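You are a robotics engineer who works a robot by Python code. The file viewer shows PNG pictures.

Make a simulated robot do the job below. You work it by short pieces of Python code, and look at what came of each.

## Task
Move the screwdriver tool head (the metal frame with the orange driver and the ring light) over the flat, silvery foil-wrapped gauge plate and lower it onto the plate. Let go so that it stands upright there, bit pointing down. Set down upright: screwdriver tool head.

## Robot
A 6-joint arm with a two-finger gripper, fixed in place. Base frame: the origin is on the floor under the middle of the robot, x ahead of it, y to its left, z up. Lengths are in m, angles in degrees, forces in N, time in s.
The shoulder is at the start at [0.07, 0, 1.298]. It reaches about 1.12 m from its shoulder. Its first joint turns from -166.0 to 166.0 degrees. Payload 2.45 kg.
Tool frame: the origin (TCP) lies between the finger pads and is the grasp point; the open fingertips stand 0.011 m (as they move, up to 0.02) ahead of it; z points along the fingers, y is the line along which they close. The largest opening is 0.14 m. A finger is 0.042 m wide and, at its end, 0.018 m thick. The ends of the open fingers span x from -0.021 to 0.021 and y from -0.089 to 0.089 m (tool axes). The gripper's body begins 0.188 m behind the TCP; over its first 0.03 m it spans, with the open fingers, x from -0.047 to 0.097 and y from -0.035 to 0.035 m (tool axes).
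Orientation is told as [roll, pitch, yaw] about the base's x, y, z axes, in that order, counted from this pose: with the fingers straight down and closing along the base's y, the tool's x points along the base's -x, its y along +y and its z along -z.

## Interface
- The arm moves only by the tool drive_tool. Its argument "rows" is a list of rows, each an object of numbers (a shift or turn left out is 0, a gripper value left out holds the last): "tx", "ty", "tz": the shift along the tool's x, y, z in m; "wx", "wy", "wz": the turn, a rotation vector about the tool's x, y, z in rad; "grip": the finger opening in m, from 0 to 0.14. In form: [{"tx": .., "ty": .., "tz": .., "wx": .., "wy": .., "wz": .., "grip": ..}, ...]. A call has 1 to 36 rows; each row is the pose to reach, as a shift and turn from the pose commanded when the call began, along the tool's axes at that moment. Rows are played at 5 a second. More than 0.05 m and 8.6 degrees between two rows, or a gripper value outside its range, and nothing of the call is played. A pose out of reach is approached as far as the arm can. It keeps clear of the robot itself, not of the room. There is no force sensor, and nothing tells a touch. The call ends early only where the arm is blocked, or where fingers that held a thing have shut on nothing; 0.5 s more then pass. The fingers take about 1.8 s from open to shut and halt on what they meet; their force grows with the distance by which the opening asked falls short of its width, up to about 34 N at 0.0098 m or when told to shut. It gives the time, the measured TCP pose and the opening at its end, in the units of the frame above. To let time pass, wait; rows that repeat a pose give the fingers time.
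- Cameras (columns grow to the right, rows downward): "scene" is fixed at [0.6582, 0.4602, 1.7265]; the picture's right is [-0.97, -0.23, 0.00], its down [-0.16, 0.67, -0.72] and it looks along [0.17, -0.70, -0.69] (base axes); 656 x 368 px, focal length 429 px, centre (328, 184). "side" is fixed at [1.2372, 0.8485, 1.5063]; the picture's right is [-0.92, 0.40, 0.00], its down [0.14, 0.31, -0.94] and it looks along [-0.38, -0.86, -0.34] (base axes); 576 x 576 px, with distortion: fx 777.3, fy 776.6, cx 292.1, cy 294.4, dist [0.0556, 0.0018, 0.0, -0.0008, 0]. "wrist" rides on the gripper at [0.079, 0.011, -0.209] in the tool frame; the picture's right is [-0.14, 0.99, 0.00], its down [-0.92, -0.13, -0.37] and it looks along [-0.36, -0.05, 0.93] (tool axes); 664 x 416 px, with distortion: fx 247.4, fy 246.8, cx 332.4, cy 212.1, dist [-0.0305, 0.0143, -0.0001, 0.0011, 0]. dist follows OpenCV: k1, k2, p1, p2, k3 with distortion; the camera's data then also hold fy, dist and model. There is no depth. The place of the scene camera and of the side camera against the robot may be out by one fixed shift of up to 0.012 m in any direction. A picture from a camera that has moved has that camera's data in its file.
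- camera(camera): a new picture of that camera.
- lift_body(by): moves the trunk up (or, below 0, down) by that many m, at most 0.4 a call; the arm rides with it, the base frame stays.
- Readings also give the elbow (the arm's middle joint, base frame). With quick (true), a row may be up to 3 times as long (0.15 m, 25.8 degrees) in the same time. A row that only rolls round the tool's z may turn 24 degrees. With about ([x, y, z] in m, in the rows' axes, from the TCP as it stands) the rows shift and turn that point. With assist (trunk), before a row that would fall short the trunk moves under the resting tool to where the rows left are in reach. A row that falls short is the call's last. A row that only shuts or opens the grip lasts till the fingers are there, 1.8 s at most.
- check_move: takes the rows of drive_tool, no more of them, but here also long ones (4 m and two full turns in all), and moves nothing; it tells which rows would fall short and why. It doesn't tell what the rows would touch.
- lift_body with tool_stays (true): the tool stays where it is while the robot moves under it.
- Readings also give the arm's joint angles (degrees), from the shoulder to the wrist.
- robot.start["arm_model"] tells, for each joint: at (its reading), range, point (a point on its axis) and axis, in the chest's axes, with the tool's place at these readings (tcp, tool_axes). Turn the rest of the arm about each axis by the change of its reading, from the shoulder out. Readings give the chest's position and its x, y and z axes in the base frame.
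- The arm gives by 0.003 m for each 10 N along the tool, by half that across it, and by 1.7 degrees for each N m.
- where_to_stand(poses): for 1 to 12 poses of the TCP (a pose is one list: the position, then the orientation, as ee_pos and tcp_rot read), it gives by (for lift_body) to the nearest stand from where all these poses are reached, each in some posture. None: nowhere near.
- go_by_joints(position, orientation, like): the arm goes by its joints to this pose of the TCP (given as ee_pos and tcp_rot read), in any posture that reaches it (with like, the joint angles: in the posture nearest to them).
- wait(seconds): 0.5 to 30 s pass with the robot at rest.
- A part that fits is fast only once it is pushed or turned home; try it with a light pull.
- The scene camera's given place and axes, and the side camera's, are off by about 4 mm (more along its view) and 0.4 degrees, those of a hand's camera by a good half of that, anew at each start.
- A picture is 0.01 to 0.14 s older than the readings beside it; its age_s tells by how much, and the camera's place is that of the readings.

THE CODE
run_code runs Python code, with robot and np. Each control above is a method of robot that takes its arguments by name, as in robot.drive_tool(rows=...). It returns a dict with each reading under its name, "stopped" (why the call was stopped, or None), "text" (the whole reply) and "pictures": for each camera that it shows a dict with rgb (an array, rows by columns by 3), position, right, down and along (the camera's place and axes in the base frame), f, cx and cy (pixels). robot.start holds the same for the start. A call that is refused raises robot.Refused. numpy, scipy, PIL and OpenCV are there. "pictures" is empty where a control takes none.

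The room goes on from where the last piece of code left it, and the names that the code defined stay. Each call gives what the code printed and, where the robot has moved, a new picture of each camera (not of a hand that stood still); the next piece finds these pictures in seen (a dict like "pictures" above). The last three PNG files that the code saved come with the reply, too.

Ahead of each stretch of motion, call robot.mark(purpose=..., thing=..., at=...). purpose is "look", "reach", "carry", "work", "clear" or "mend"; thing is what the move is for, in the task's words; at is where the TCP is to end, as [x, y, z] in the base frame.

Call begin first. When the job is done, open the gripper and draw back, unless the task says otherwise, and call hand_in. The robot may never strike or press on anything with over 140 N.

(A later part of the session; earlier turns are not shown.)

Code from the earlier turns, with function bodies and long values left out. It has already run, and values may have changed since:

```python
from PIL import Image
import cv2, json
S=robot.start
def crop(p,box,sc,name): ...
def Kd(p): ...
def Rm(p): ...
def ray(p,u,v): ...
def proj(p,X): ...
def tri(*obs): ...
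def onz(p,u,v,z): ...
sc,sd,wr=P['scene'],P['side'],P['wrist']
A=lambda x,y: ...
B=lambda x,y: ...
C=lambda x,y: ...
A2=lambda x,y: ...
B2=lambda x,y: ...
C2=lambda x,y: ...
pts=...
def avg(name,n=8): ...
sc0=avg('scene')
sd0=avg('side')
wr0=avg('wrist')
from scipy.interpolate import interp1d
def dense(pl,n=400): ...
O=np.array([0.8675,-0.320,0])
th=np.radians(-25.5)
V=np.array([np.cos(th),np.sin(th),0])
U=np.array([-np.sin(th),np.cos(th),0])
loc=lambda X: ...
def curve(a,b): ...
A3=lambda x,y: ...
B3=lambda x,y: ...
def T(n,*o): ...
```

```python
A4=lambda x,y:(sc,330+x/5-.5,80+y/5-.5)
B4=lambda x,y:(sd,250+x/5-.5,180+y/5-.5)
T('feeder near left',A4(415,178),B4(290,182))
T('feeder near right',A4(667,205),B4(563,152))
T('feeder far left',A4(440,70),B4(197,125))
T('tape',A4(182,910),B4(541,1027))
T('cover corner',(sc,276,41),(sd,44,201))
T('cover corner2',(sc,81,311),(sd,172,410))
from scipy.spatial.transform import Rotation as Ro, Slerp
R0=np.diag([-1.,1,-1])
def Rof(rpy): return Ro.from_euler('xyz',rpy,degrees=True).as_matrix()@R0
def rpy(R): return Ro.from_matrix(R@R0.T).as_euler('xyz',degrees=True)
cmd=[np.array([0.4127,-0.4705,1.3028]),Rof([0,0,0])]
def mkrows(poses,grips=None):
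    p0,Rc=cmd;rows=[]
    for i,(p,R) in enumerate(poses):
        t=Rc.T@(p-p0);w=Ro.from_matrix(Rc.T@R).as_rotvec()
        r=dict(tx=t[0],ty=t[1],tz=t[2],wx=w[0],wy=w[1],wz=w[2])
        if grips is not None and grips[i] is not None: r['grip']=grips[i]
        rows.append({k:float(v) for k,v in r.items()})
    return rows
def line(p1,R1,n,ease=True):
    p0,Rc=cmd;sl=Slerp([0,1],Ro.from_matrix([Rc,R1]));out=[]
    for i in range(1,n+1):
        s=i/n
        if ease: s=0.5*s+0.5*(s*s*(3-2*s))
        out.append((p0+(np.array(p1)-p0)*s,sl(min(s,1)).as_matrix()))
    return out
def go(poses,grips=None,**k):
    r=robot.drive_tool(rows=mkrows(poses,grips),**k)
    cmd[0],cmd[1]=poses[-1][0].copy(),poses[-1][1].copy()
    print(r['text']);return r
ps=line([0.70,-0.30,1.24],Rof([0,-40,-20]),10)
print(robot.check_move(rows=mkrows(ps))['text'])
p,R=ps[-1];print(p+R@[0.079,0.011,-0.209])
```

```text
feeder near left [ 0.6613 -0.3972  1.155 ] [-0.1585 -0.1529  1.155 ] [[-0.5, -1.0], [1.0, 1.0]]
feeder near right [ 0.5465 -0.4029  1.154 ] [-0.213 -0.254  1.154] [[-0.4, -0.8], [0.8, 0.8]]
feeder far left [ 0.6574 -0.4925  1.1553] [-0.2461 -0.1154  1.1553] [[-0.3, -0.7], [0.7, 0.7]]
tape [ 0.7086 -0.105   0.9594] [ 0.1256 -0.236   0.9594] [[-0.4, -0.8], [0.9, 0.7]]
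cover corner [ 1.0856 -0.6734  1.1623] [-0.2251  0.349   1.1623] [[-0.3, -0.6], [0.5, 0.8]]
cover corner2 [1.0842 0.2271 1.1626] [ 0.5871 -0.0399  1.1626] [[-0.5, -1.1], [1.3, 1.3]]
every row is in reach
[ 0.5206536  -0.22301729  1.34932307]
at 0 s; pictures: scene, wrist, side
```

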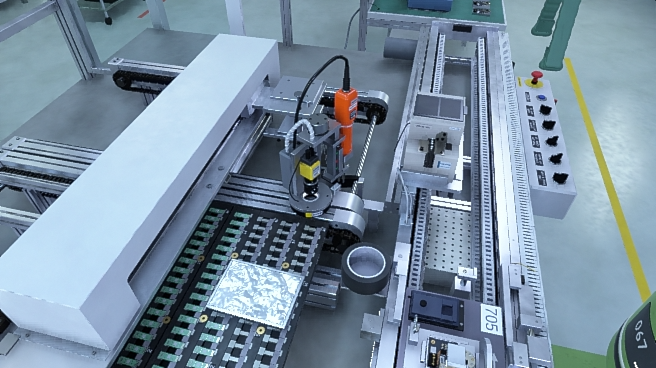

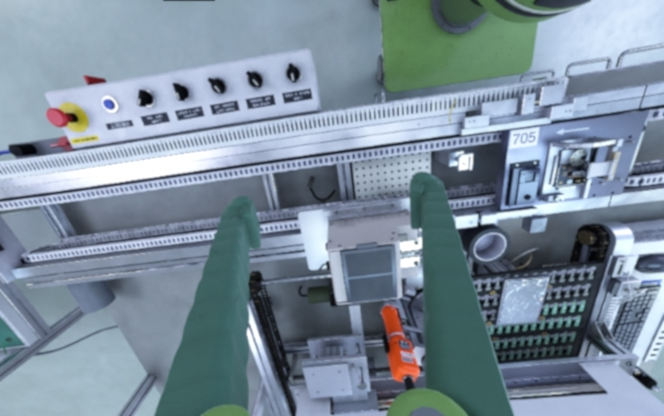

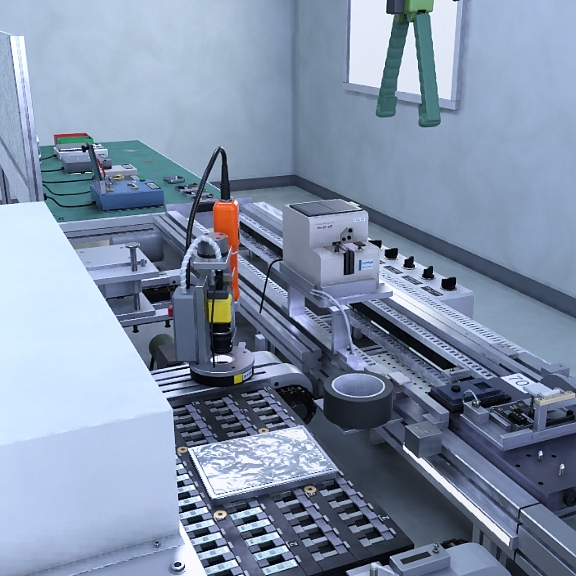

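```python
def bez(ctrl,R1,n,ease=.5):
    p0,Rc=cmd;sl=Slerp([0,1],Ro.from_matrix([Rc,R1]))
    cp=np.array([p0]+[np.array(c,float) for c in ctrl])
    from scipy.special import comb
    k=len(cp)-1;t=np.linspace(0,1,1000)
    pts=sum(comb(k,i)*((1-t)**(k-i)*t**i)[:,None]*cp[i] for i in range(k+1))
    L=np.r_[0,np.cumsum(np.linalg.norm(np.diff(pts,axis=0),axis=1))];f=interp1d(L/L[-1],pts,axis=0)
    out=[]
    for i in range(1,n+1):
        s=i/n;s=min(1,(1-ease)*s+ease*s*s*(3-2*s));out.append((f(s),sl(s).as_matrix()))
    return out
tgt=[0.785,-0.256,1.175]
ps=bez([[0.66,-0.27,1.30],tgt],Rof([0,-55,-25.5]),14)
print(robot.check_move(rows=mkrows(ps))['text'])
robot.mark(purpose='reach',thing='screwdriver tool head',at=tgt)
r=go(ps)
wr1=avg('wrist');sc1=avg('scene');sd1=avg('side')
print({k:v for k,v in wr1.items() if k!='rgb'})
im=Image.fromarray(wr1['rgb'].astype(np.uint8)).rotate(180);im.resize((1328,832),Image.LANCZOS).save('a.png')
```

```text
would fall short: row 11, 12, 13, 14 (row 11: the arm can't take that pose from this posture; short by 0.005 m and 1.0 degrees; another posture of the arm reaches the last pose; with assist the robot looks for a place from which the rows are in reach)
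time_s: 3.5
ee_pos: [0.7229, -0.2716, 1.2232]
tcp_rot: [-2.1, -45.5, -19.7]
opening: 0.1399
joint angles: [22.7, 18.7, 0.0, 114.5, 4.0, 1.3, -6.1]
elbow: [0.2286, -0.0663, 1.6782]
out of reach, approached as far as the arm can: row 11 (row 11: the arm can't take that pose from this posture; short by 0.003 m and 0.0 degrees)
joints allow a turn about the tool's z of: [240.0, -270.0]
trunk travel left (down, up): [-0.108, 0.122]
chest position: [0.0409, 0.0015, 1.2983]
chest axes: [[1.0, 0.0, -0.0001], [0.0, 1.0, -0.0001], [0.0001, 0.0001, 1.0]]
{'position': array([ 0.536 , -0.1863,  1.3113]), 'right': array([0.4481, 0.891 , 0.0728]), 'down': array([ 0.3173, -0.2346,  0.9189]), 'along': array([ 0.8358, -0.3886, -0.3878]), 'f': 247.4, 'cx': 332.4, 'cy': 212.1, 'fy': 246.8, 'dist': array([-0.0305,  0.0143, -0.0001,  0.0011,  0.    ]), 'model': 'radial', 'age_s': 0.04}
at 4 s; pictures: scene, wrist, side, a.png
```

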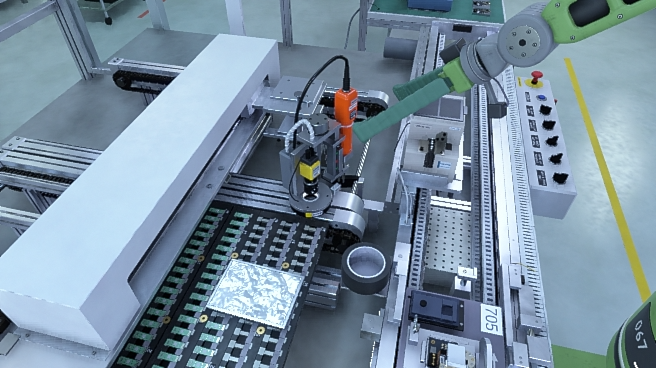

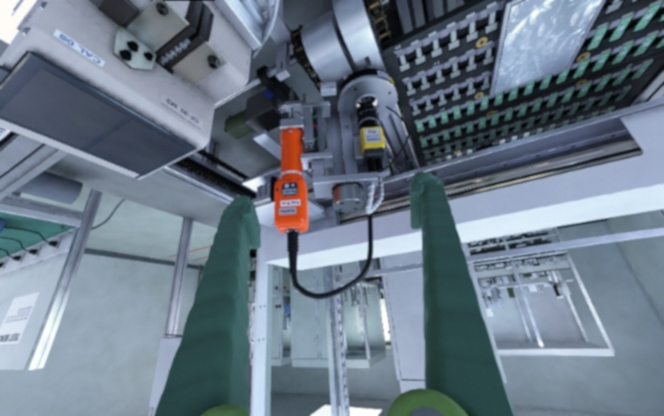

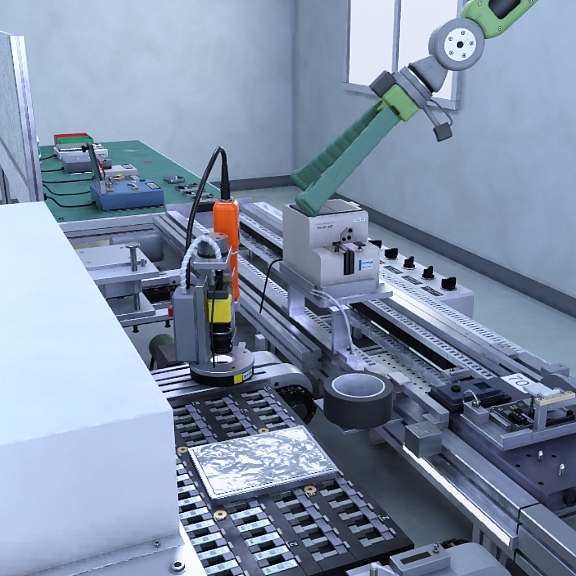

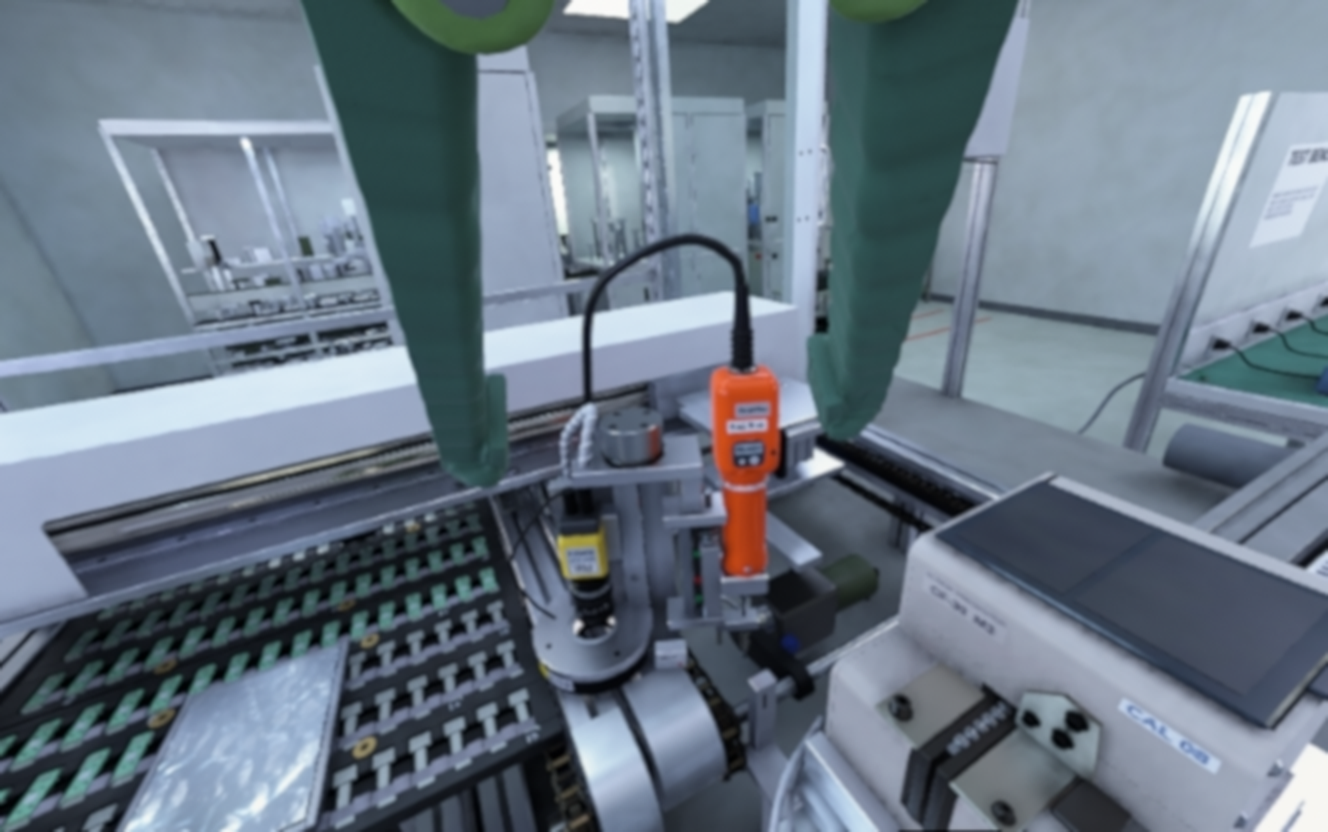

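```python
print(ps[10][0],rpy(ps[10][1]))
def cropr(p,box,s,name,sharp=True):
    a=np.asarray(p['rgb'],np.float32)
    if sharp: a=a+1.2*(a-cv2.GaussianBlur(a,(0,0),1.2))
    a=255*(np.clip(a,0,255)/255)**0.75
    im=Image.fromarray(a.astype(np.uint8)).rotate(180).crop(box)
    im.resize((im.width*s,im.height*s),Image.LANCZOS).save(name)
    return lambda x,y:(p,664-(box[0]+x/s)-.5,416-(box[1]+y/s)-.5)
W1=cropr(wr1,(245,175,425,365),7,'a.png')
W1b=cropr(wr1,(315,275,425,365),12,'b.png')
```

```text
[ 0.72642485 -0.27034592  1.22255936] [ -2.46932428 -45.92443416 -19.67607147]
at 4 s; pictures: a.png, b.png
```

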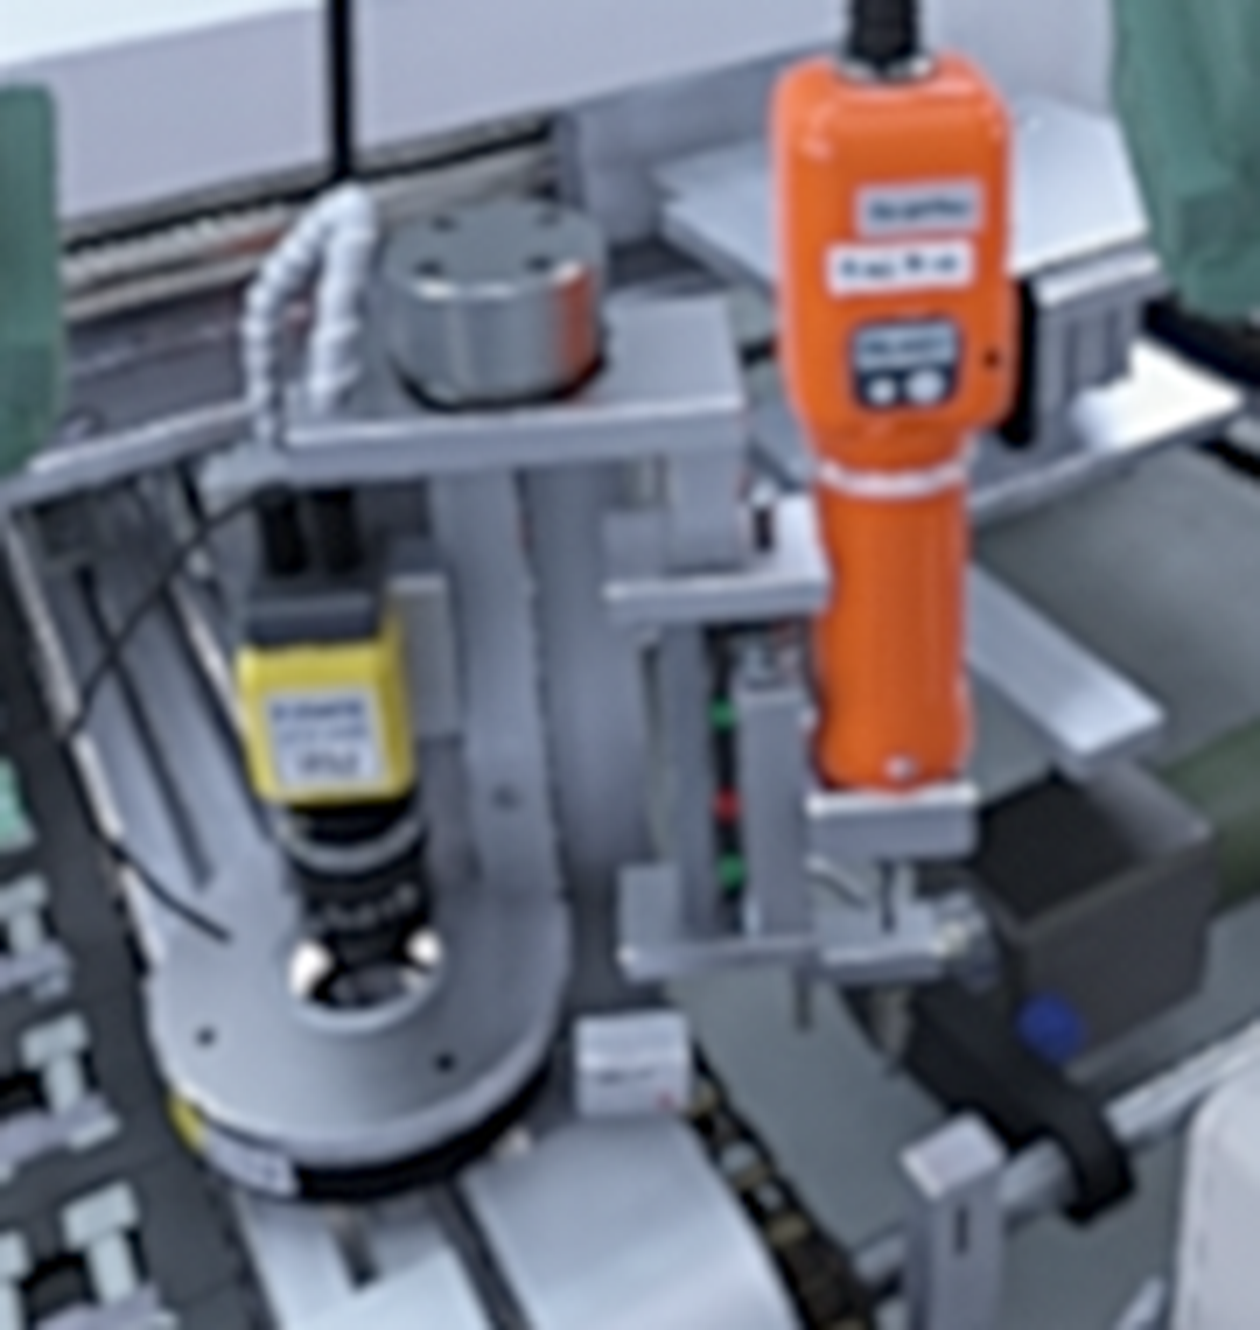

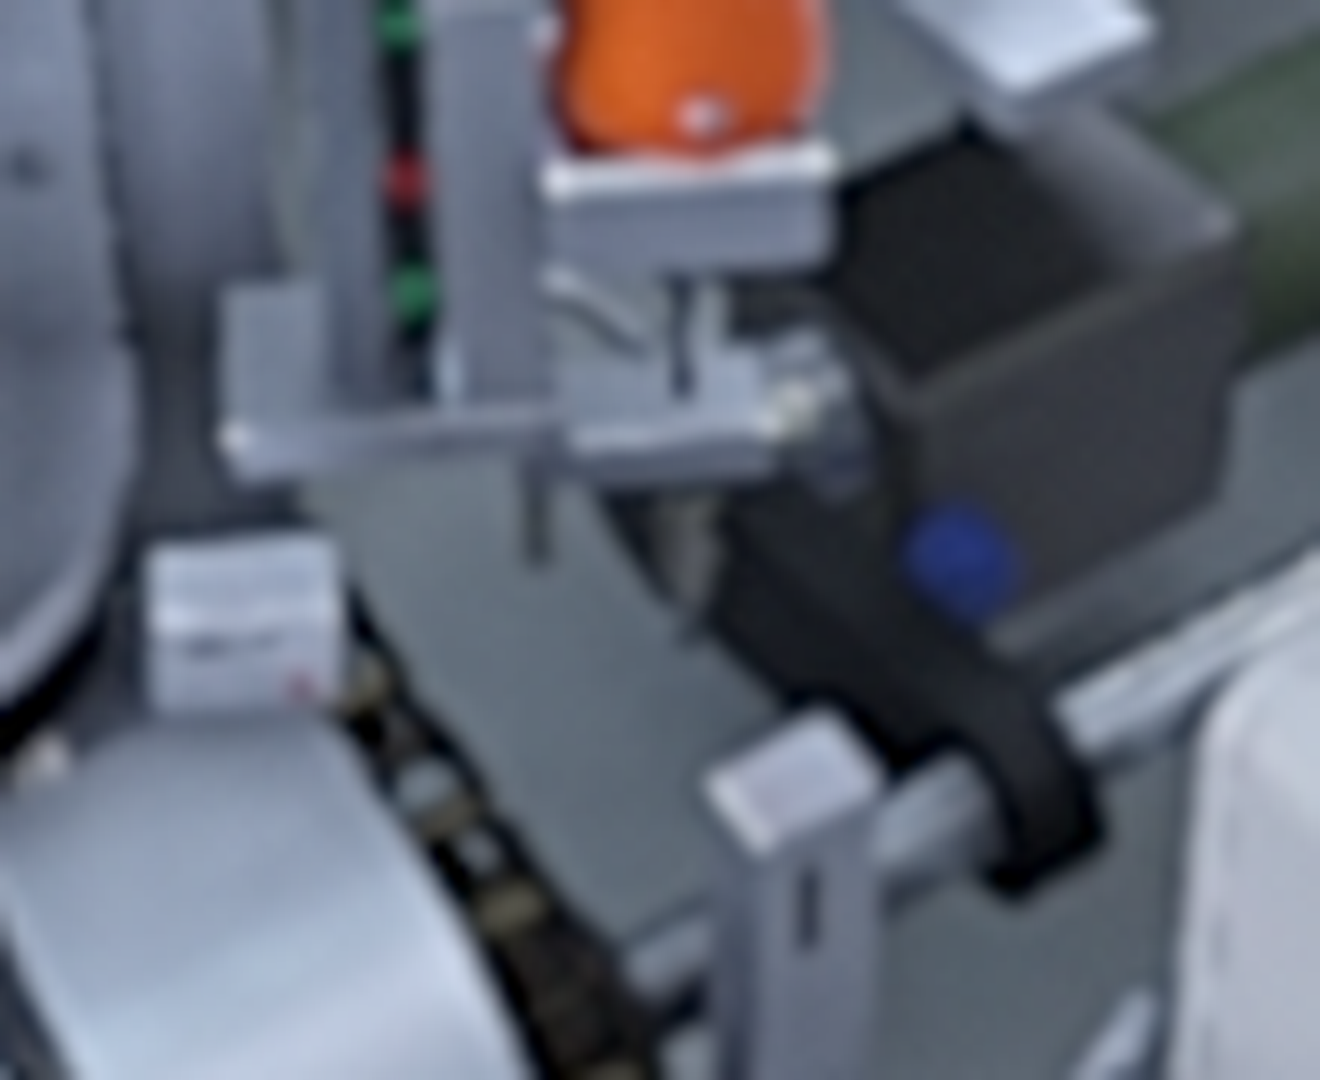

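```python
from scipy.optimize import least_squares
WF=lambda x,y:(wr1,664-x/2-.5,416-y/2-.5)
feat={
'driver top':[A(638,300),B(430,352),C(388,745),W1(888,66)],
'fl near':[A3(478,233),B3(406,127),W1(427,269)],
'fl right':[A3(555,186),B3(428,101),W1(541,264)],
'fl far':[A3(476,147),B3(327,97),W1(544,217)],
'fl left':[A3(402,188),W1(443,224)],
'rh1':[A3(377,1073),B3(514,1033),W1(206,1035)],
'rh2':[A3(574,958),B3(592,925),W1(444,1062)],
'tp near':[A(438,622),B(430,668),W1(290,437)],
'tp far':[A(605,508),B(457,580),W1(742,401)],
'sl top near':[A3(632,452),B3(503,398),W1(610,592)],
'sl bot near':[A3(612,808),W1(626,957)],
'y br':[A3(415,803),B3(492,718),W1(265,802)],
'ring yellow':[A(412,1050),B(490,1243),W1(187,1120)],
'post':[A3(912,800),B3(700,815),W1b(793,778)],
'red':[A3(668,612),W1b(405,182)],
'g1':[A3(670,530),W1b(400,20)],
'g2':[A3(667,683),W1b(412,295)],
'w1':[A2(313,107),B2(76,267),C2(153,548),WF(370,641)],
'w2':[A2(669,177),B2(562,154),C2(183,301),WF(365,746)],
'w3':[A2(495,632),B2(841,505),C2(636,252)],
'w4':[A2(95,549),B2(301,655),C2(577,503),WF(160,719)],
'c_fl':[A2(293,133),B2(107,262),C2(210,565),WF(349,641)],
'c_fr':[A2(803,255),B2(797,122),C2(280,195)],
'c_nr':[A2(660,620),B2(1015,392),C2(640,172)],
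'c_nl':[A2(110,468),B2(247,565),C2(542,542),WF(188,700)],
}
def corr(p,x):
    q=dict(p);Rr=Rm(p)
    if p['f']==429: t=x[0:3]+x[18:21];w=x[3:6];q['position']=p['position']+t
    elif p['f']>700: t=x[6:9]+x[18:21];w=x[9:12];q['position']=p['position']+t
    else:
        w=x[15:18];q['position']=p['position']+Rr.T@x[12:15]
    Rr=Ro.from_rotvec(w).as_matrix()@Rr
    q['right'],q['down'],q['along']=Rr;return q
sig=np.r_[[.004]*3,[.006]*3,[.004]*3,[.006]*3,[.002]*3,[.004]*3,[.007]*3]
def BA(feat,fixed=()):
    names=list(feat);X0=np.array([tri(*feat[n])[0] for n in names])
    def res(z):
        x=z[:21];X=z[21:].reshape(-1,3);r=[x/sig]
        for n,Xi in zip(names,X):
            for p,u,v in feat[n]: r.append((proj(corr(p,x),Xi)[0]-[u,v])/0.5)
        for Xi,(p,u,v),s in fixed: r.append((proj(corr(p,x),Xi)[0]-[u,v])/s)
        return np.concatenate(r)
    s=least_squares(res,np.r_[np.zeros(21),X0.ravel()],loss='soft_l1',x_scale=0.01)
    print(s.cost,s.x[:21].round(4).reshape(-1,3));return s.x[:21]
xc=BA(feat)
def T(n,*o):
    X,e=tri(*[(corr(p,xc),u,v) for p,u,v in o]);print(n,X,loc(X),e);return X
F={n:T(n,*o) for n,o in feat.items()}
```

```text
19.013646942861996 [[-0.0006 -0.0017 -0.0018]
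 [ 0.0006  0.0017  0.0047]
 [ 0.0003  0.0028 -0.0002]
 [-0.0003 -0.0012 -0.0002]
 [ 0.0005  0.0006  0.0024]
 [-0.0013  0.0023  0.0001]
 [-0.0008  0.0023 -0.0098]]
driver top [ 0.8187 -0.385   1.193 ] [-0.0797 -0.0161  1.193 ] [[0.1, -0.1], [-0.1, -0.0], [-0.1, -0.1], [0.2, -0.0]]
fl near [ 0.8638 -0.2961  1.1541] [ 0.02   -0.0136  1.1541] [[-0.0, -0.0], [0.1, 0.3], [-0.0, 0.2]]
fl right [ 0.8514 -0.3176  1.1538] [-0.0048 -0.0156  1.1538] [[-0.0, 0.1], [-0.0, -0.0], [-0.0, 0.1]]
fl far [ 0.8726 -0.3281  1.1543] [-0.0051  0.0081  1.1543] [[-0.0, -0.1], [0.0, 0.0], [0.0, -0.1]]
fl left [ 0.8845 -0.3082  1.154 ] [0.018  0.0103 1.154 ] [[0.0, 0.1], [-0.1, 0.2]]
rh1 [ 0.8713 -0.2169  0.9617] [ 0.0947 -0.041   0.9617] [[-0.1, -0.1], [-0.1, -0.1], [0.0, -0.3]]
rh2 [ 0.8343 -0.2657  0.9618] [ 0.0347 -0.0533  0.9618] [[-0.0, 0.0], [-0.0, -0.1], [-0.0, -0.0]]
tp near [ 0.8649 -0.2604  1.1228] [ 0.0527 -0.028   1.1228] [[0.4, 0.3], [-0.7, -0.3], [0.2, 0.0]]
tp far [ 0.8229 -0.3492  1.1219] [-0.0456 -0.0277  1.1219] [[-0.3, -0.6], [0.3, 0.2], [0.1, -0.7]]
sl top near [ 0.834  -0.3201  1.0781] [-0.0145 -0.0302  1.0781] [[-0.3, 0.3], [0.1, -0.3], [-0.4, 0.1]]
sl bot near [ 0.8367 -0.3165  0.966 ] [-0.0101 -0.0293  0.966 ] [[-0.0, -0.0], [0.0, -0.1]]
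y br [ 0.8663 -0.2411  1.0293] [ 0.0707 -0.0351  1.0293] [[0.1, 0.1], [-0.1, -0.0], [-0.0, 0.1]]
ring yellow [ 0.8665 -0.2081  0.9444] [ 0.1006 -0.0491  0.9444] [[0.1, 0.0], [0.3, 0.4], [-0.1, 0.6]]
post [ 0.7672 -0.366   0.9394] [-0.0847 -0.0707  0.9394] [[-0.2, -0.1], [0.2, 0.0], [-0.2, -0.1]]
red [ 0.8285 -0.3433  1.0099] [-0.0378 -0.0252  1.0099] [[0.1, 0.3], [-0.1, 0.5]]
g1 [ 0.8288 -0.3439  1.0372] [-0.0382 -0.0246  1.0372] [[0.0, -0.0], [0.0, -0.0]]
g2 [ 0.8287 -0.3433  0.9872] [-0.0377 -0.025   0.9872] [[-0.0, -0.0], [0.0, -0.1]]
w1 [ 1.0003 -0.0637  0.9286] [0.2885 0.0095 0.9286] [[0.1, 0.1], [-0.1, 0.0], [-0.0, 0.0], [-0.0, 0.1]]
w2 [ 0.8802 -0.0648  0.9293] [ 0.2358 -0.0984  0.9293] [[0.1, -0.1], [-0.1, 0.1], [-0.0, 0.4], [0.2, -0.9]]
w3 [0.8797 0.095  0.9305] [ 0.3798 -0.1677  0.9305] [[0.0, 0.4], [0.5, -0.2], [-0.3, 0.3]]
w4 [0.9999 0.0968 0.9292] [ 0.4332 -0.0599  0.9292] [[0.0, 0.1], [0.0, 0.0], [0.1, 0.0], [-0.4, 0.1]]
c_fl [ 0.9987 -0.0476  0.9386] [0.3023 0.0011 0.9386] [[0.1, -0.5], [-1.1, -0.1], [0.1, -0.5], [0.4, -0.2]]
c_fr [ 0.8288 -0.0413  0.938 ] [ 0.2349 -0.1549  0.938 ] [[0.2, -0.1], [0.1, 0.4], [0.0, 0.2]]
c_nr [0.8347 0.0833 0.9388] [ 0.3499 -0.2032  0.9388] [[0.0, -0.3], [-0.6, 0.2], [0.3, -0.3]]
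c_nl [1.0037 0.0763 0.9382] [ 0.4163 -0.0477  0.9382] [[-0.2, -0.1], [0.4, 0.1], [-0.3, -0.9], [-0.3, 1.7]]
at 4 s; pictures: none, as the robot has not moved
```

```python
O=np.array([0.868,-0.3122,0])
T('bit cone',A3(733,828),W1b(692,600))
T('bit tip',A3(732,850),W1b(688,642))
T('rod',A3(690,817),W1b(538,568))
T('tag top front near',A3(640,900),W1b(155,620))
T('tag top front far',A3(708,855),W1b(340,605))
T('tag top rear near',A3(612,880),W1b(152,548))
T('clamp near',A3(745,570),W1b(555,180))
T('clamp far',A3(828,515),W1b(828,158))
T('white base',A3(422,405),B3(410,280),W1(325,405))
T('white top',A3(342,210),B3(302,130),W1(348,205))
T('y bot far',A3(497,742),W1(410,790))
T('y top far',A3(497,607),W1(397,645))
T('y top near',A3(408,668),B3(490,555),W1(243,660))
cw=corr(wr1,xc);cs=corr(sc,xc);cd=corr(sd,xc)
def onplane(o,n,d):
    p,u,v=o;a,r=ray(corr(p,xc),u,v);n=np.array(n,float)
    return loc(a+r*(d-(a-O)@n)/(r@n))
Z=np.array([0,0,1.])
print('bit tip on v',onplane(W1b(688,642),V,-0.0132),onplane(W1b(692,600),V,-0.0132))
for n in F: print(n,loc(F[n]))
print('ring bottom (side)',onplane(B3(400,1166),U,0.056+0.053), onplane(B3(400,1098),U,0.056+0.053),onplane(B3(400,1066),U,0.056+0.053))
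print('tag bottom',onplane(W1b(160,708),V,-0.049),onplane(W1b(340,705),V,-0.049))
def crop2(p,box,s,name,g=0.6):
    a=255*(np.clip(np.asarray(p['rgb'],np.float32),0,255)/255)**g
    im=Image.fromarray(a.astype(np.uint8)).crop(box)
    im.resize((im.width*s,im.height*s),Image.BICUBIC).save(name)
    return lambda x,y:(p,box[0]+x/s-.5,box[1]+y/s-.5)
A5=crop2(sc0,(305,125,370,205),16,'a.png')
B5=crop2(sd0,(180,250,250,320),16,'b.png')
```

```text
bit cone [ 0.8199 -0.3857  0.9035] [-0.087  -0.0118  0.9035] [[-0.6, -1.2], [0.2, -2.1]]
bit tip [ 0.8197 -0.3849  0.8954] [-0.0864 -0.0123  0.8954] [[-0.5, -1.1], [0.1, -1.9]]
rod [ 0.8255 -0.3612  0.9246] [-0.0625 -0.0173  0.9246] [[-0.0, -0.1], [0.0, -0.2]]
tag top front near [ 0.8243 -0.2968  0.9542] [-0.0049 -0.0461  0.9542] [[0.1, 0.1], [-0.0, 0.3]]
tag top front far [ 0.8126 -0.3201  0.9528] [-0.031  -0.0466  0.9528] [[-0.2, -0.4], [0.1, -0.7]]
tag top rear near [ 0.8329 -0.3006  0.9566] [-0.0046 -0.0367  0.9566] [[-0.1, -0.1], [0.0, -0.2]]
clamp near [ 0.8121 -0.358   1.0155] [-0.0654 -0.0307  1.0155] [[0.1, 0.2], [-0.0, 0.3]]
clamp far [ 0.7983 -0.3939  1.0103] [-0.1037 -0.0277  1.0103] [[-0.2, -0.6], [0.2, -1.0]]
white base [ 0.8712 -0.2712  1.1246] [ 0.0384 -0.0148  1.1246] [[-0.3, -0.5], [0.7, 0.8], [-0.1, 0.2]]
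white top [ 0.892  -0.2882  1.1601] [0.032  0.0113 1.1601] [[0.3, 0.2], [-0.6, -0.7], [0.2, -0.5]]
y bot far [ 0.8552 -0.2725  1.0251] [ 0.0303 -0.0286  1.0251] [[-0.2, -0.5], [0.2, -0.7]]
y top far [ 0.8552 -0.2743  1.0663] [ 0.0287 -0.0279  1.0663] [[-0.2, -0.6], [0.3, -0.9]]
y top near [ 0.8664 -0.242   1.0696] [ 0.0627 -0.0317  1.0696] [[0.4, 0.4], [-0.8, -0.5], [0.2, -0.1]]
bit tip on v [-0.0865 -0.0132  0.9014] [-0.0872 -0.0132  0.9107]
driver top [-0.0869 -0.0132  1.193 ]
fl near [ 0.0127 -0.0107  1.1541]
fl right [-0.012  -0.0127  1.1538]
fl far [-0.0124  0.011   1.1543]
fl left [0.0107 0.0132 1.154 ]
rh1 [ 0.0874 -0.038   0.9617]
rh2 [ 0.0275 -0.0504  0.9618]
tp near [ 0.0454 -0.0251  1.1228]
tp far [-0.0528 -0.0248  1.1219]
sl top near [-0.0218 -0.0273  1.0781]
sl bot near [-0.0174 -0.0264  0.966 ]
y br [ 0.0634 -0.0321  1.0293]
ring yellow [ 0.0933 -0.0462  0.9444]
post [-0.092  -0.0678  0.9394]
red [-0.0451 -0.0223  1.0099]
g1 [-0.0455 -0.0217  1.0372]
g2 [-0.045  -0.0221  0.9872]
w1 [0.2812 0.0124 0.9286]
w2 [ 0.2286 -0.0955  0.9293]
w3 [ 0.3726 -0.1647  0.9305]
w4 [ 0.4259 -0.057   0.9292]
c_fl [0.2951 0.0041 0.9386]
c_fr [ 0.2276 -0.152   0.938 ]
c_nr [ 0.3426 -0.2003  0.9388]
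c_nl [ 0.4091 -0.0448  0.9382]
ring bottom (side) [ 0.109  -0.014   0.9383] [ 0.109  -0.0145  0.9553] [ 0.109  -0.0148  0.9633]
tag bottom [-0.0044 -0.049   0.9393] [-0.0302 -0.049   0.9373]
at 4 s; pictures: a.png, b.png
```

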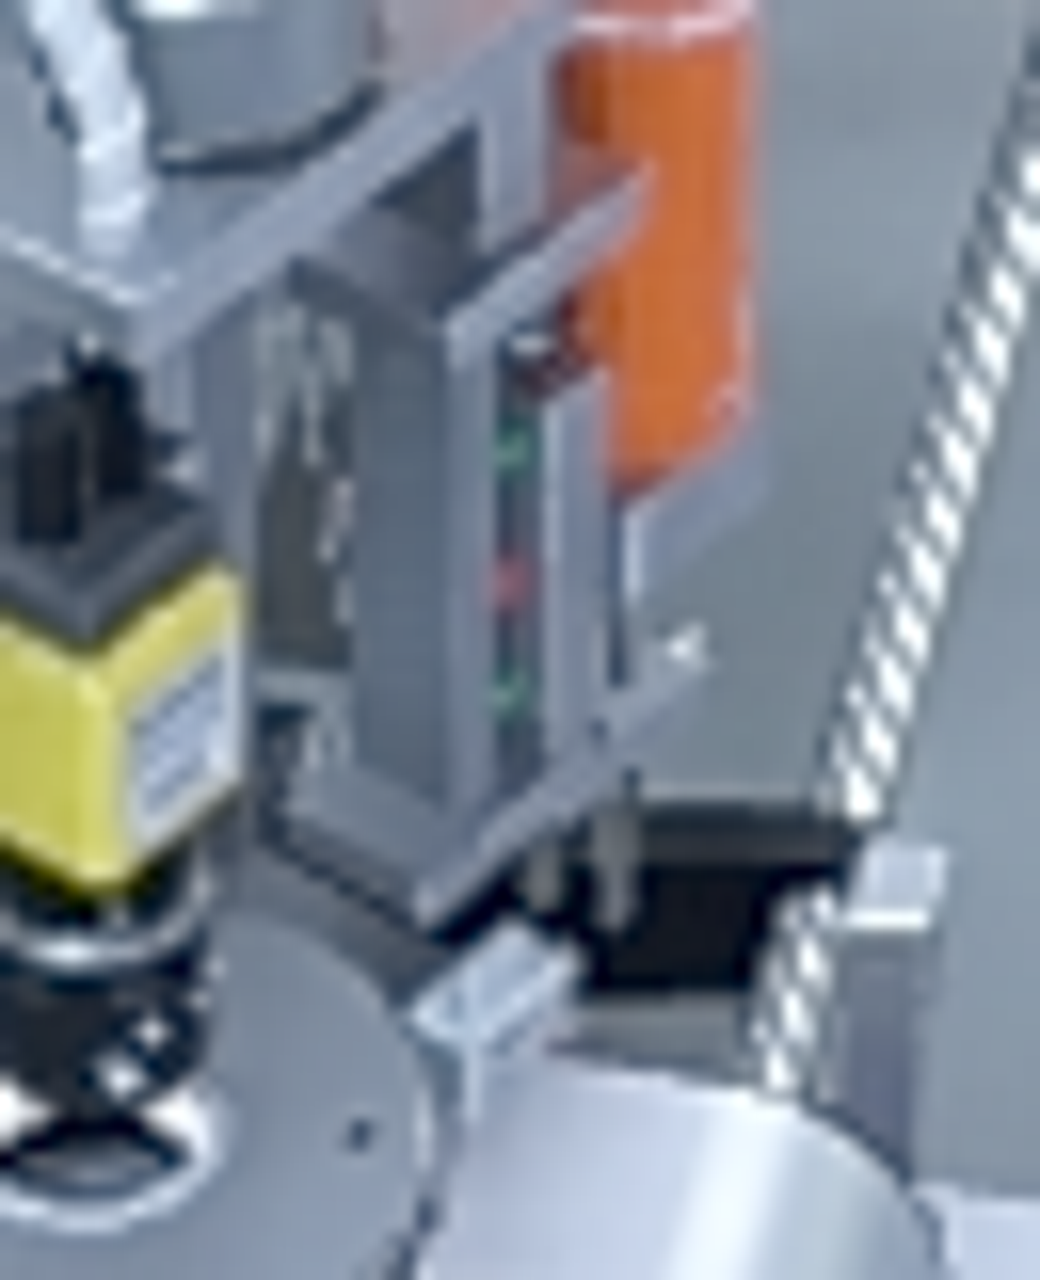

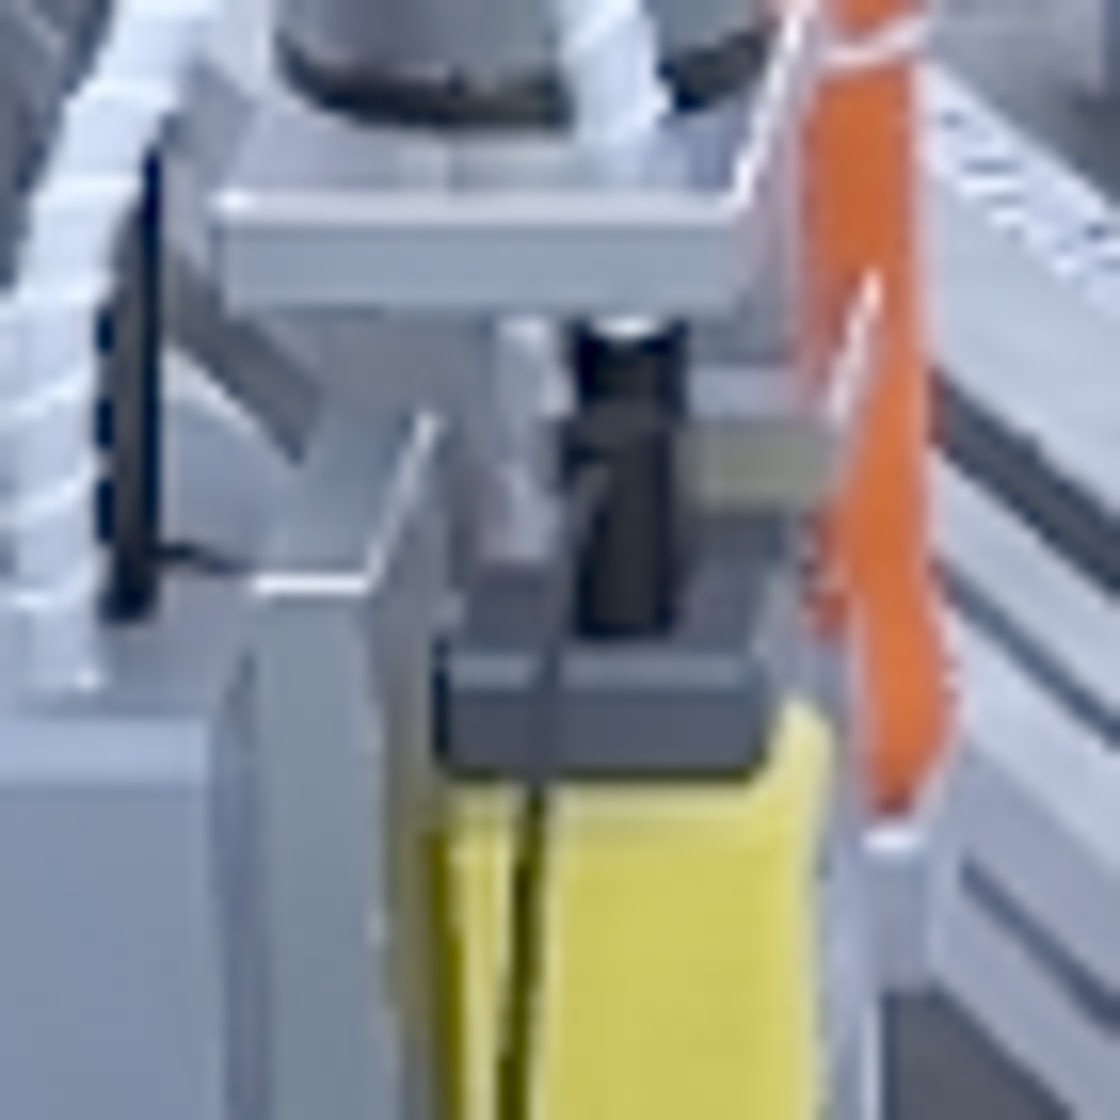

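```python
print('column foot',onplane(W1(520,897),Z,0.962),onplane(W1(560,895),Z,0.962),onplane(W1(475,890),Z,0.962))
T('column top right?',A5(255,290),W1(520,470))
T('slide top back',A5(295,260),W1(607,515))
T('slide bot back',A5(290,810),W1(622,870))
print('top plate under',onplane(B5(735,308),U,0.046),onplane(B5(735,212),U,0.046),onplane(B5(225,308),U,0.046),onplane(B5(220,212),U,0.046))
for u in (0.02,0.03): print('col side',u,onplane(B5(495,340),U,u),onplane(B5(560,340),U,u),onplane(B5(480,570),U,u),onplane(B5(545,570),U,u))
for v in (-0.005,0,0.005):
    print(v,'col',onplane(W1(432,482),V,v),onplane(W1(518,472),V,v),onplane(W1(560,890),V,v),'brk',onplane(W1(445,578),V,v),onplane(W1(462,735),V,v),onplane(W1(392,582),V,v))
print('block',onplane(W1(672,460),V,-0.024),onplane(W1(680,565),V,-0.024),onplane(W1(742,560),V,-0.024))
# ortho views
def ortho(p,z,x0,x1,y0,y1,res=0.0005):
    q=corr(p,xc)
    xs=np.arange(x1,x0,-res);ys=np.arange(y1,y0,-res)
    X,Y=np.meshgrid(xs,ys,indexing='ij')
    c=(np.stack([X,Y,np.full_like(X,z)],-1)-q['position'])@Rm(q).T
    K,d=Kd(q);x=c[...,0]/c[...,2];y=c[...,1]/c[...,2];r2=x*x+y*y;k=1+d[0]*r2+d[1]*r2*r2
    u=K[0,0]*(x*k+2*d[2]*x*y+d[3]*(r2+2*x*x))+K[0,2];v=K[1,1]*(y*k+d[2]*(r2+2*y*y)+2*d[3]*x*y)+K[1,2]
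    im=cv2.remap(np.asarray(p['rgb'],np.float32),u.astype(np.float32),v.astype(np.float32),cv2.INTER_CUBIC)
    im=(255*(np.clip(im,0,255)/255)**0.7).astype(np.uint8).copy()
    for gx in np.arange(np.ceil(x0*20)/20,x1,0.05):
        i=int(round((x1-gx)/res));cv2.line(im,(0,i),(im.shape[1],i),(255,0,0),1);cv2.putText(im,'%.2f'%gx,(2,i-2),0,.5,(255,255,0))
    for gy in np.arange(np.ceil(y0*20)/20,y1,0.05):
        j=int(round((y1-gy)/res));cv2.line(im,(j,0),(j,im.shape[0]),(255,0,0),1);cv2.putText(im,'%.2f'%gy,(j+2,12),0,.5,(255,255,0))
    return im
Image.fromarray(np.vstack([ortho(p,0.929,0.68,1.02,-0.42,0.14) for p in (sc0,sd0)])).save('a.png')
Image.fromarray(np.vstack([ortho(p,0.929,0.68,1.02,-0.42,0.14) for p in (wr0,wr1)])).save('b.png')
```

```text
column foot [1.03e-02 3.00e-04 9.62e-01] [-4.00e-04  0.00e+00  9.62e-01] [0.0225 0.004  0.962 ]
column top right? [ 0.8613 -0.3095  1.0941] [-4.0000e-04 -7.2000e-03  1.0941e+00] [[-0.3, -2.0], [0.9, -2.7]]
slide top back [ 0.8604 -0.3318  1.0784] [-0.021   0.0016  1.0784] [[-0.1, -0.4], [0.2, -0.6]]
slide bot back [ 0.8608 -0.3281  0.9685] [-1.750e-02  3.000e-04  9.685e-01] [[-0.0, -0.1], [0.0, -0.1]]
top plate under [ 0.046  -0.0258  1.1131] [ 0.046  -0.0261  1.1231] [0.046  0.0248 1.1125] [0.046  0.0248 1.1225]
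col side 0.02 [0.02   0.0019 1.1009] [ 0.02   -0.0047  1.1009] [0.02   0.0043 1.0762] [ 0.02   -0.0024  1.0762]
col side 0.03 [3.0000e-02 4.0000e-04 1.1042e+00] [ 0.03   -0.0061  1.1043] [0.03   0.0028 1.0797] [ 0.03   -0.0038  1.0798]
-0.005 col [ 0.0185 -0.005   1.0963] [-0.0017 -0.005   1.0973] [-0.001  -0.005   0.9687] brk [ 0.0184 -0.005   1.0693] [ 0.0193 -0.005   1.022 ] [ 0.0311 -0.005   1.0693]
0 col [ 0.0192 -0.      1.0932] [-0.0013  0.      1.0942] [-6.000e-04 -0.000e+00  9.638e-01] brk [ 0.0191 -0.      1.0659] [0.02   0.     1.0178] [ 0.032  -0.      1.0658]
0.005 col [0.0199 0.005  1.0901] [-9.0000e-04  5.0000e-03  1.0911e+00] [-2.000e-04  5.000e-03  9.588e-01] brk [0.0198 0.005  1.0624] [0.0206 0.005  1.0137] [0.0329 0.005  1.0623]
block [-0.0371 -0.024   1.1092] [-0.0374 -0.024   1.0814] [-0.0514 -0.024   1.0815]
at 4 s; pictures: a.png, b.png
```

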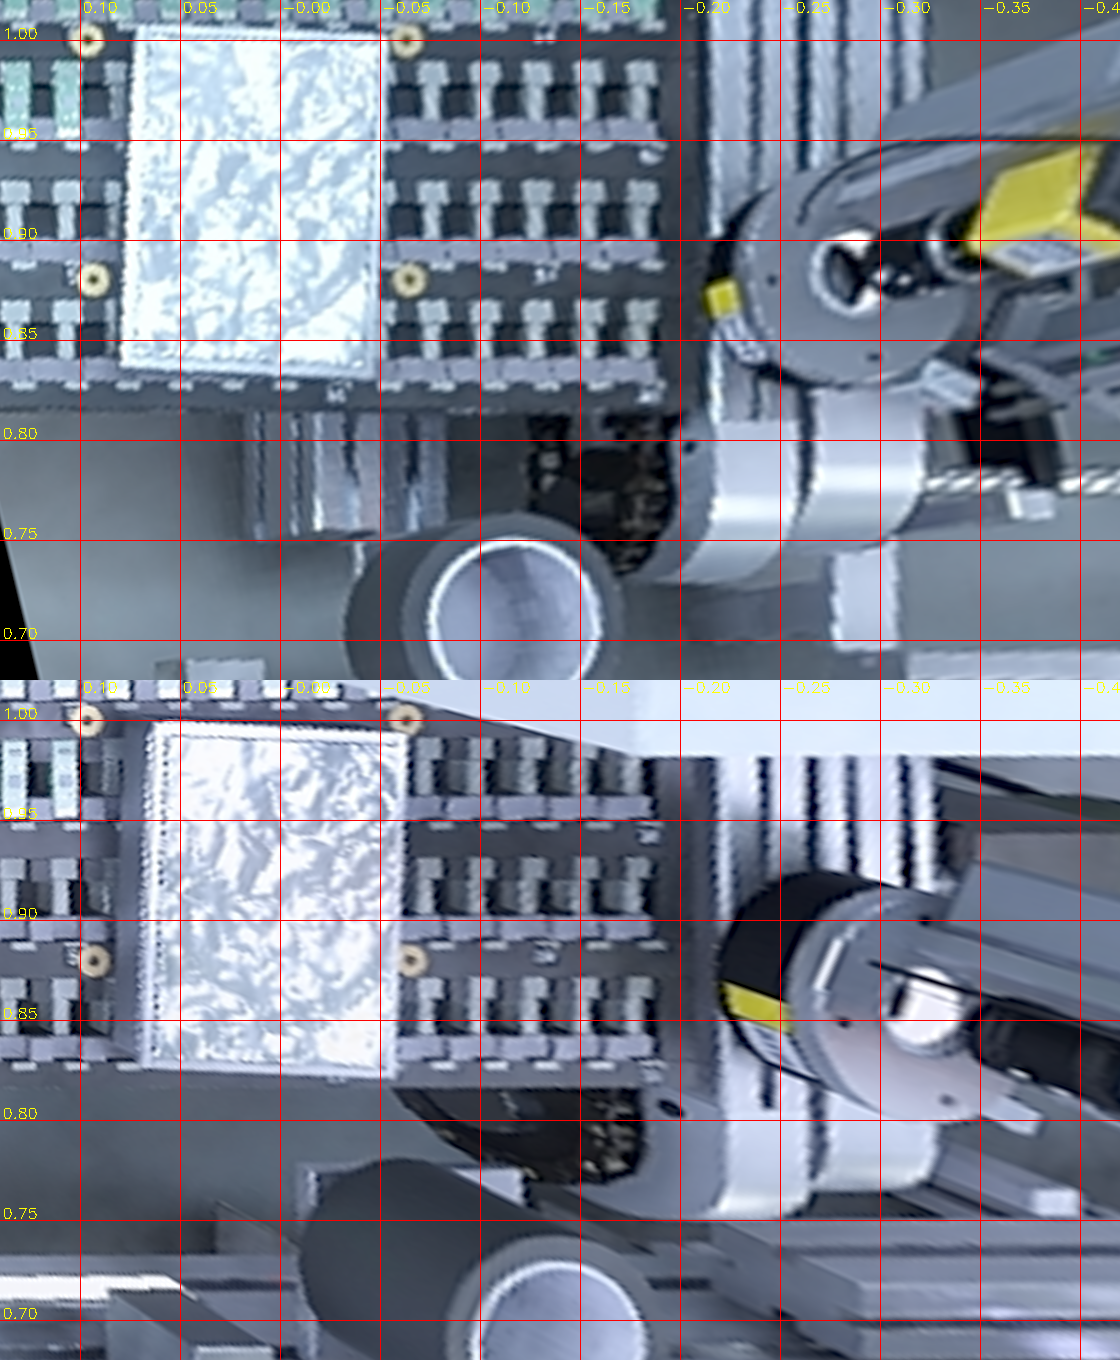

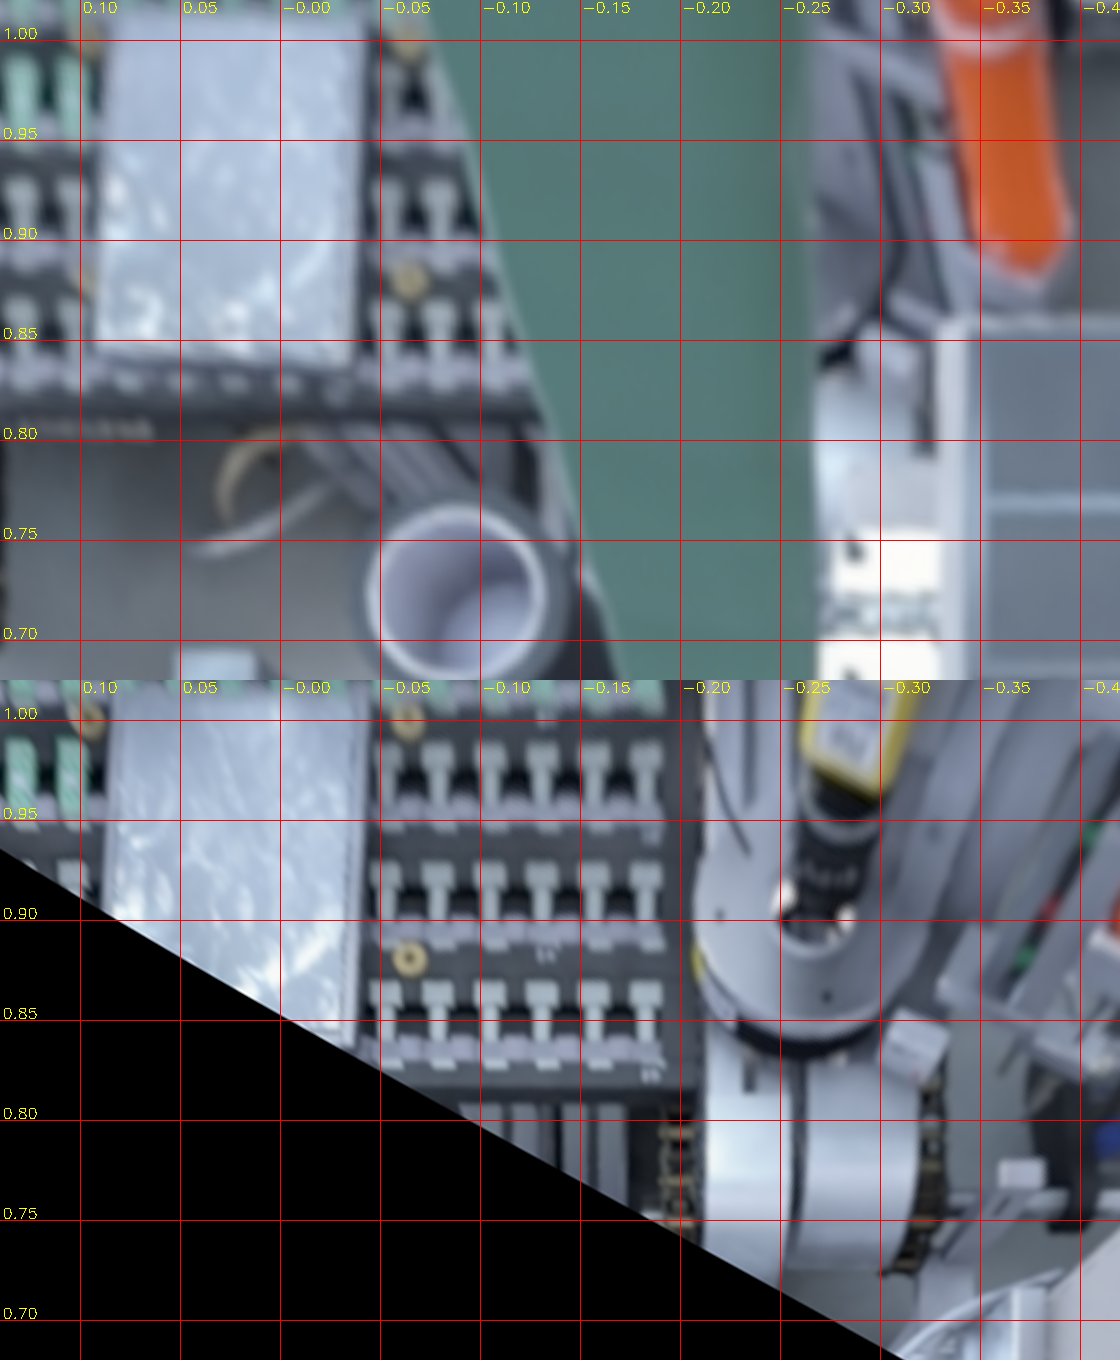

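```python
cam_t=np.array([0.079,0.011,-0.209])
Rct=Rm(wr)@Rof([0.05,0,0])   # camera axes in tool frame (rows)
def toolpose(p):
    R=Rm(p).T@Rct;u,_,vt=np.linalg.svd(R);R=u@vt
    return p['position']-R@cam_t,R
print(toolpose(wr1)[0],rpy(toolpose(wr1)[1]))
def overlay(p,box,s,lines,name=None,g=0.6,rot=0):
    a=255*(np.clip(np.asarray(p['rgb'],np.float32),0,255)/255)**g
    im=Image.fromarray(a.astype(np.uint8)).crop(box)
    im=np.array(im.resize((im.width*s,im.height*s),Image.BICUBIC))
    for L in lines:
        q=(proj(corr(p,xc),np.array(L))+.5-box[:2])*s
        cv2.polylines(im,[q.round().astype(np.int32)],False,(255,0,0),1)
    if rot: im=np.ascontiguousarray(np.rot90(im,rot))
    if name: Image.fromarray(im).save(name)
    return im
def pads(p,R,w,tip=0.011):
    return [[p+R@[x,sg*w/2,z] for x,z in[(-.021,tip-.035),(-.021,tip),(.021,tip),(.021,tip-.035),(-.021,tip-.035)]] for sg in(-1,1)]
overlay(wr1,(170,150,490,330),4,pads(*toolpose(wr1),0.14),'a.png')
overlay(sd1,(280,80,440,230),7,pads(*toolpose(wr1),0.14),'b.png')
AM=S['arm_model'];chest=np.array([0.0408,0.0014,1.2983])
def fk(q,dz=0,allp=False):
    Rr=np.eye(3);t=np.zeros(3);pts=[]
    for i in range(7):
        a=np.array(AM['axis'][i]);c=np.array(AM['point'][i]);pts.append(Rr@c+t+chest+[0,0,dz])
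        if not a.any(): continue
        Ri=Ro.from_rotvec(a/np.linalg.norm(a)*np.radians(q[i]-AM['at'][i])).as_matrix()
        t=t+Rr@(c-Ri@c);Rr=Rr@Ri
    o=(Rr@np.array(AM['tcp'])+t+chest+[0,0,dz],Rr@np.array(AM['tool_axes']).T)
    return o+(np.array(pts),) if allp else o
def ik(p,R,q0,dz=0):
    def f(x):
        a,b=fk(np.r_[x[:2],0,x[2:]],dz);return np.r_[a-p,0.3*Ro.from_matrix(b@R.T).as_rotvec()]
    s=least_squares(f,np.delete(np.array(q0,float),2));return np.r_[s.x[:2],0,s.x[2:]].round(1),round(np.linalg.norm(s.fun),4)
qn=[22.7,18.7,0,114.5,4.0,1.3,-6.1];print(fk(qn)[0],rpy(fk(qn)[1]))
def Rside(h):
    h=np.radians(h);z=np.array([np.cos(h),np.sin(h),0]);x=np.array([-np.sin(h),np.cos(h),0]);return np.array([x,Z,z]).T
Wd=lambda u,v,z:O+u*U+v*V+z*Z
q=[20,50,0,110,0,-70,90]
for p,h in [(Wd(0,-0.12,1.134),-25.5),(Wd(0,-0.023,1.134),-25.5),(Wd(0,-0.023,1.22),-25.5),([0.86,-0.15,1.22],-48),([0.865,0.025,1.22],-70),([0.865,0.025,1.135],-70)]:
    q,e=ik(np.array(p),Rside(h),q);print(np.round(p,3),rpy(Rside(h)).round(1),q,e,fk(q,allp=True)[2][5].round(3))
```

```text
[ 0.72203081 -0.27242822  1.22175968] [ -2.14652256 -45.55933632 -19.57558241]
[ 0.72314605 -0.2708667   1.22158883] [ -2.0540458  -45.4675089  -19.68413176]
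[ 0.76  -0.261  1.134] [  90.     0.  -115.5] [ 17.2  53.3   0.  123.5   8.3 -86.8  89.5] 0.0 [ 0.471 -0.122  1.134]
[ 0.847 -0.302  1.134] [  90.     0.  -115.5] [ 18.8  56.9   0.  107.    7.  -74.1  88.1] 0.0 [ 0.559 -0.165  1.134]
[ 0.847 -0.302  1.22 ] [  90.     0.  -115.5] [ 18.8  46.2   0.  110.8   7.3 -67.1  87.2] 0.0 [ 0.558 -0.164  1.22 ]
[ 0.86 -0.15  1.22] [  90.    0. -138.] [ -8.5  51.1   0.   97.8  60.5 -73.5  63.3] 0.0 [0.646 0.087 1.22 ]
[0.865 0.025 1.22 ] [  90.    0. -160.] [-25.3  72.5   0.   48.8  92.8 -94.6  31.4] 0.0 [0.756 0.325 1.22 ]
[0.865 0.025 1.135] [  90.    0. -160.] [-25.3  81.9   0.   42.3  93.  -94.4  34.3] 0.0 [0.756 0.325 1.135]
at 4 s; pictures: a.png, b.png
```

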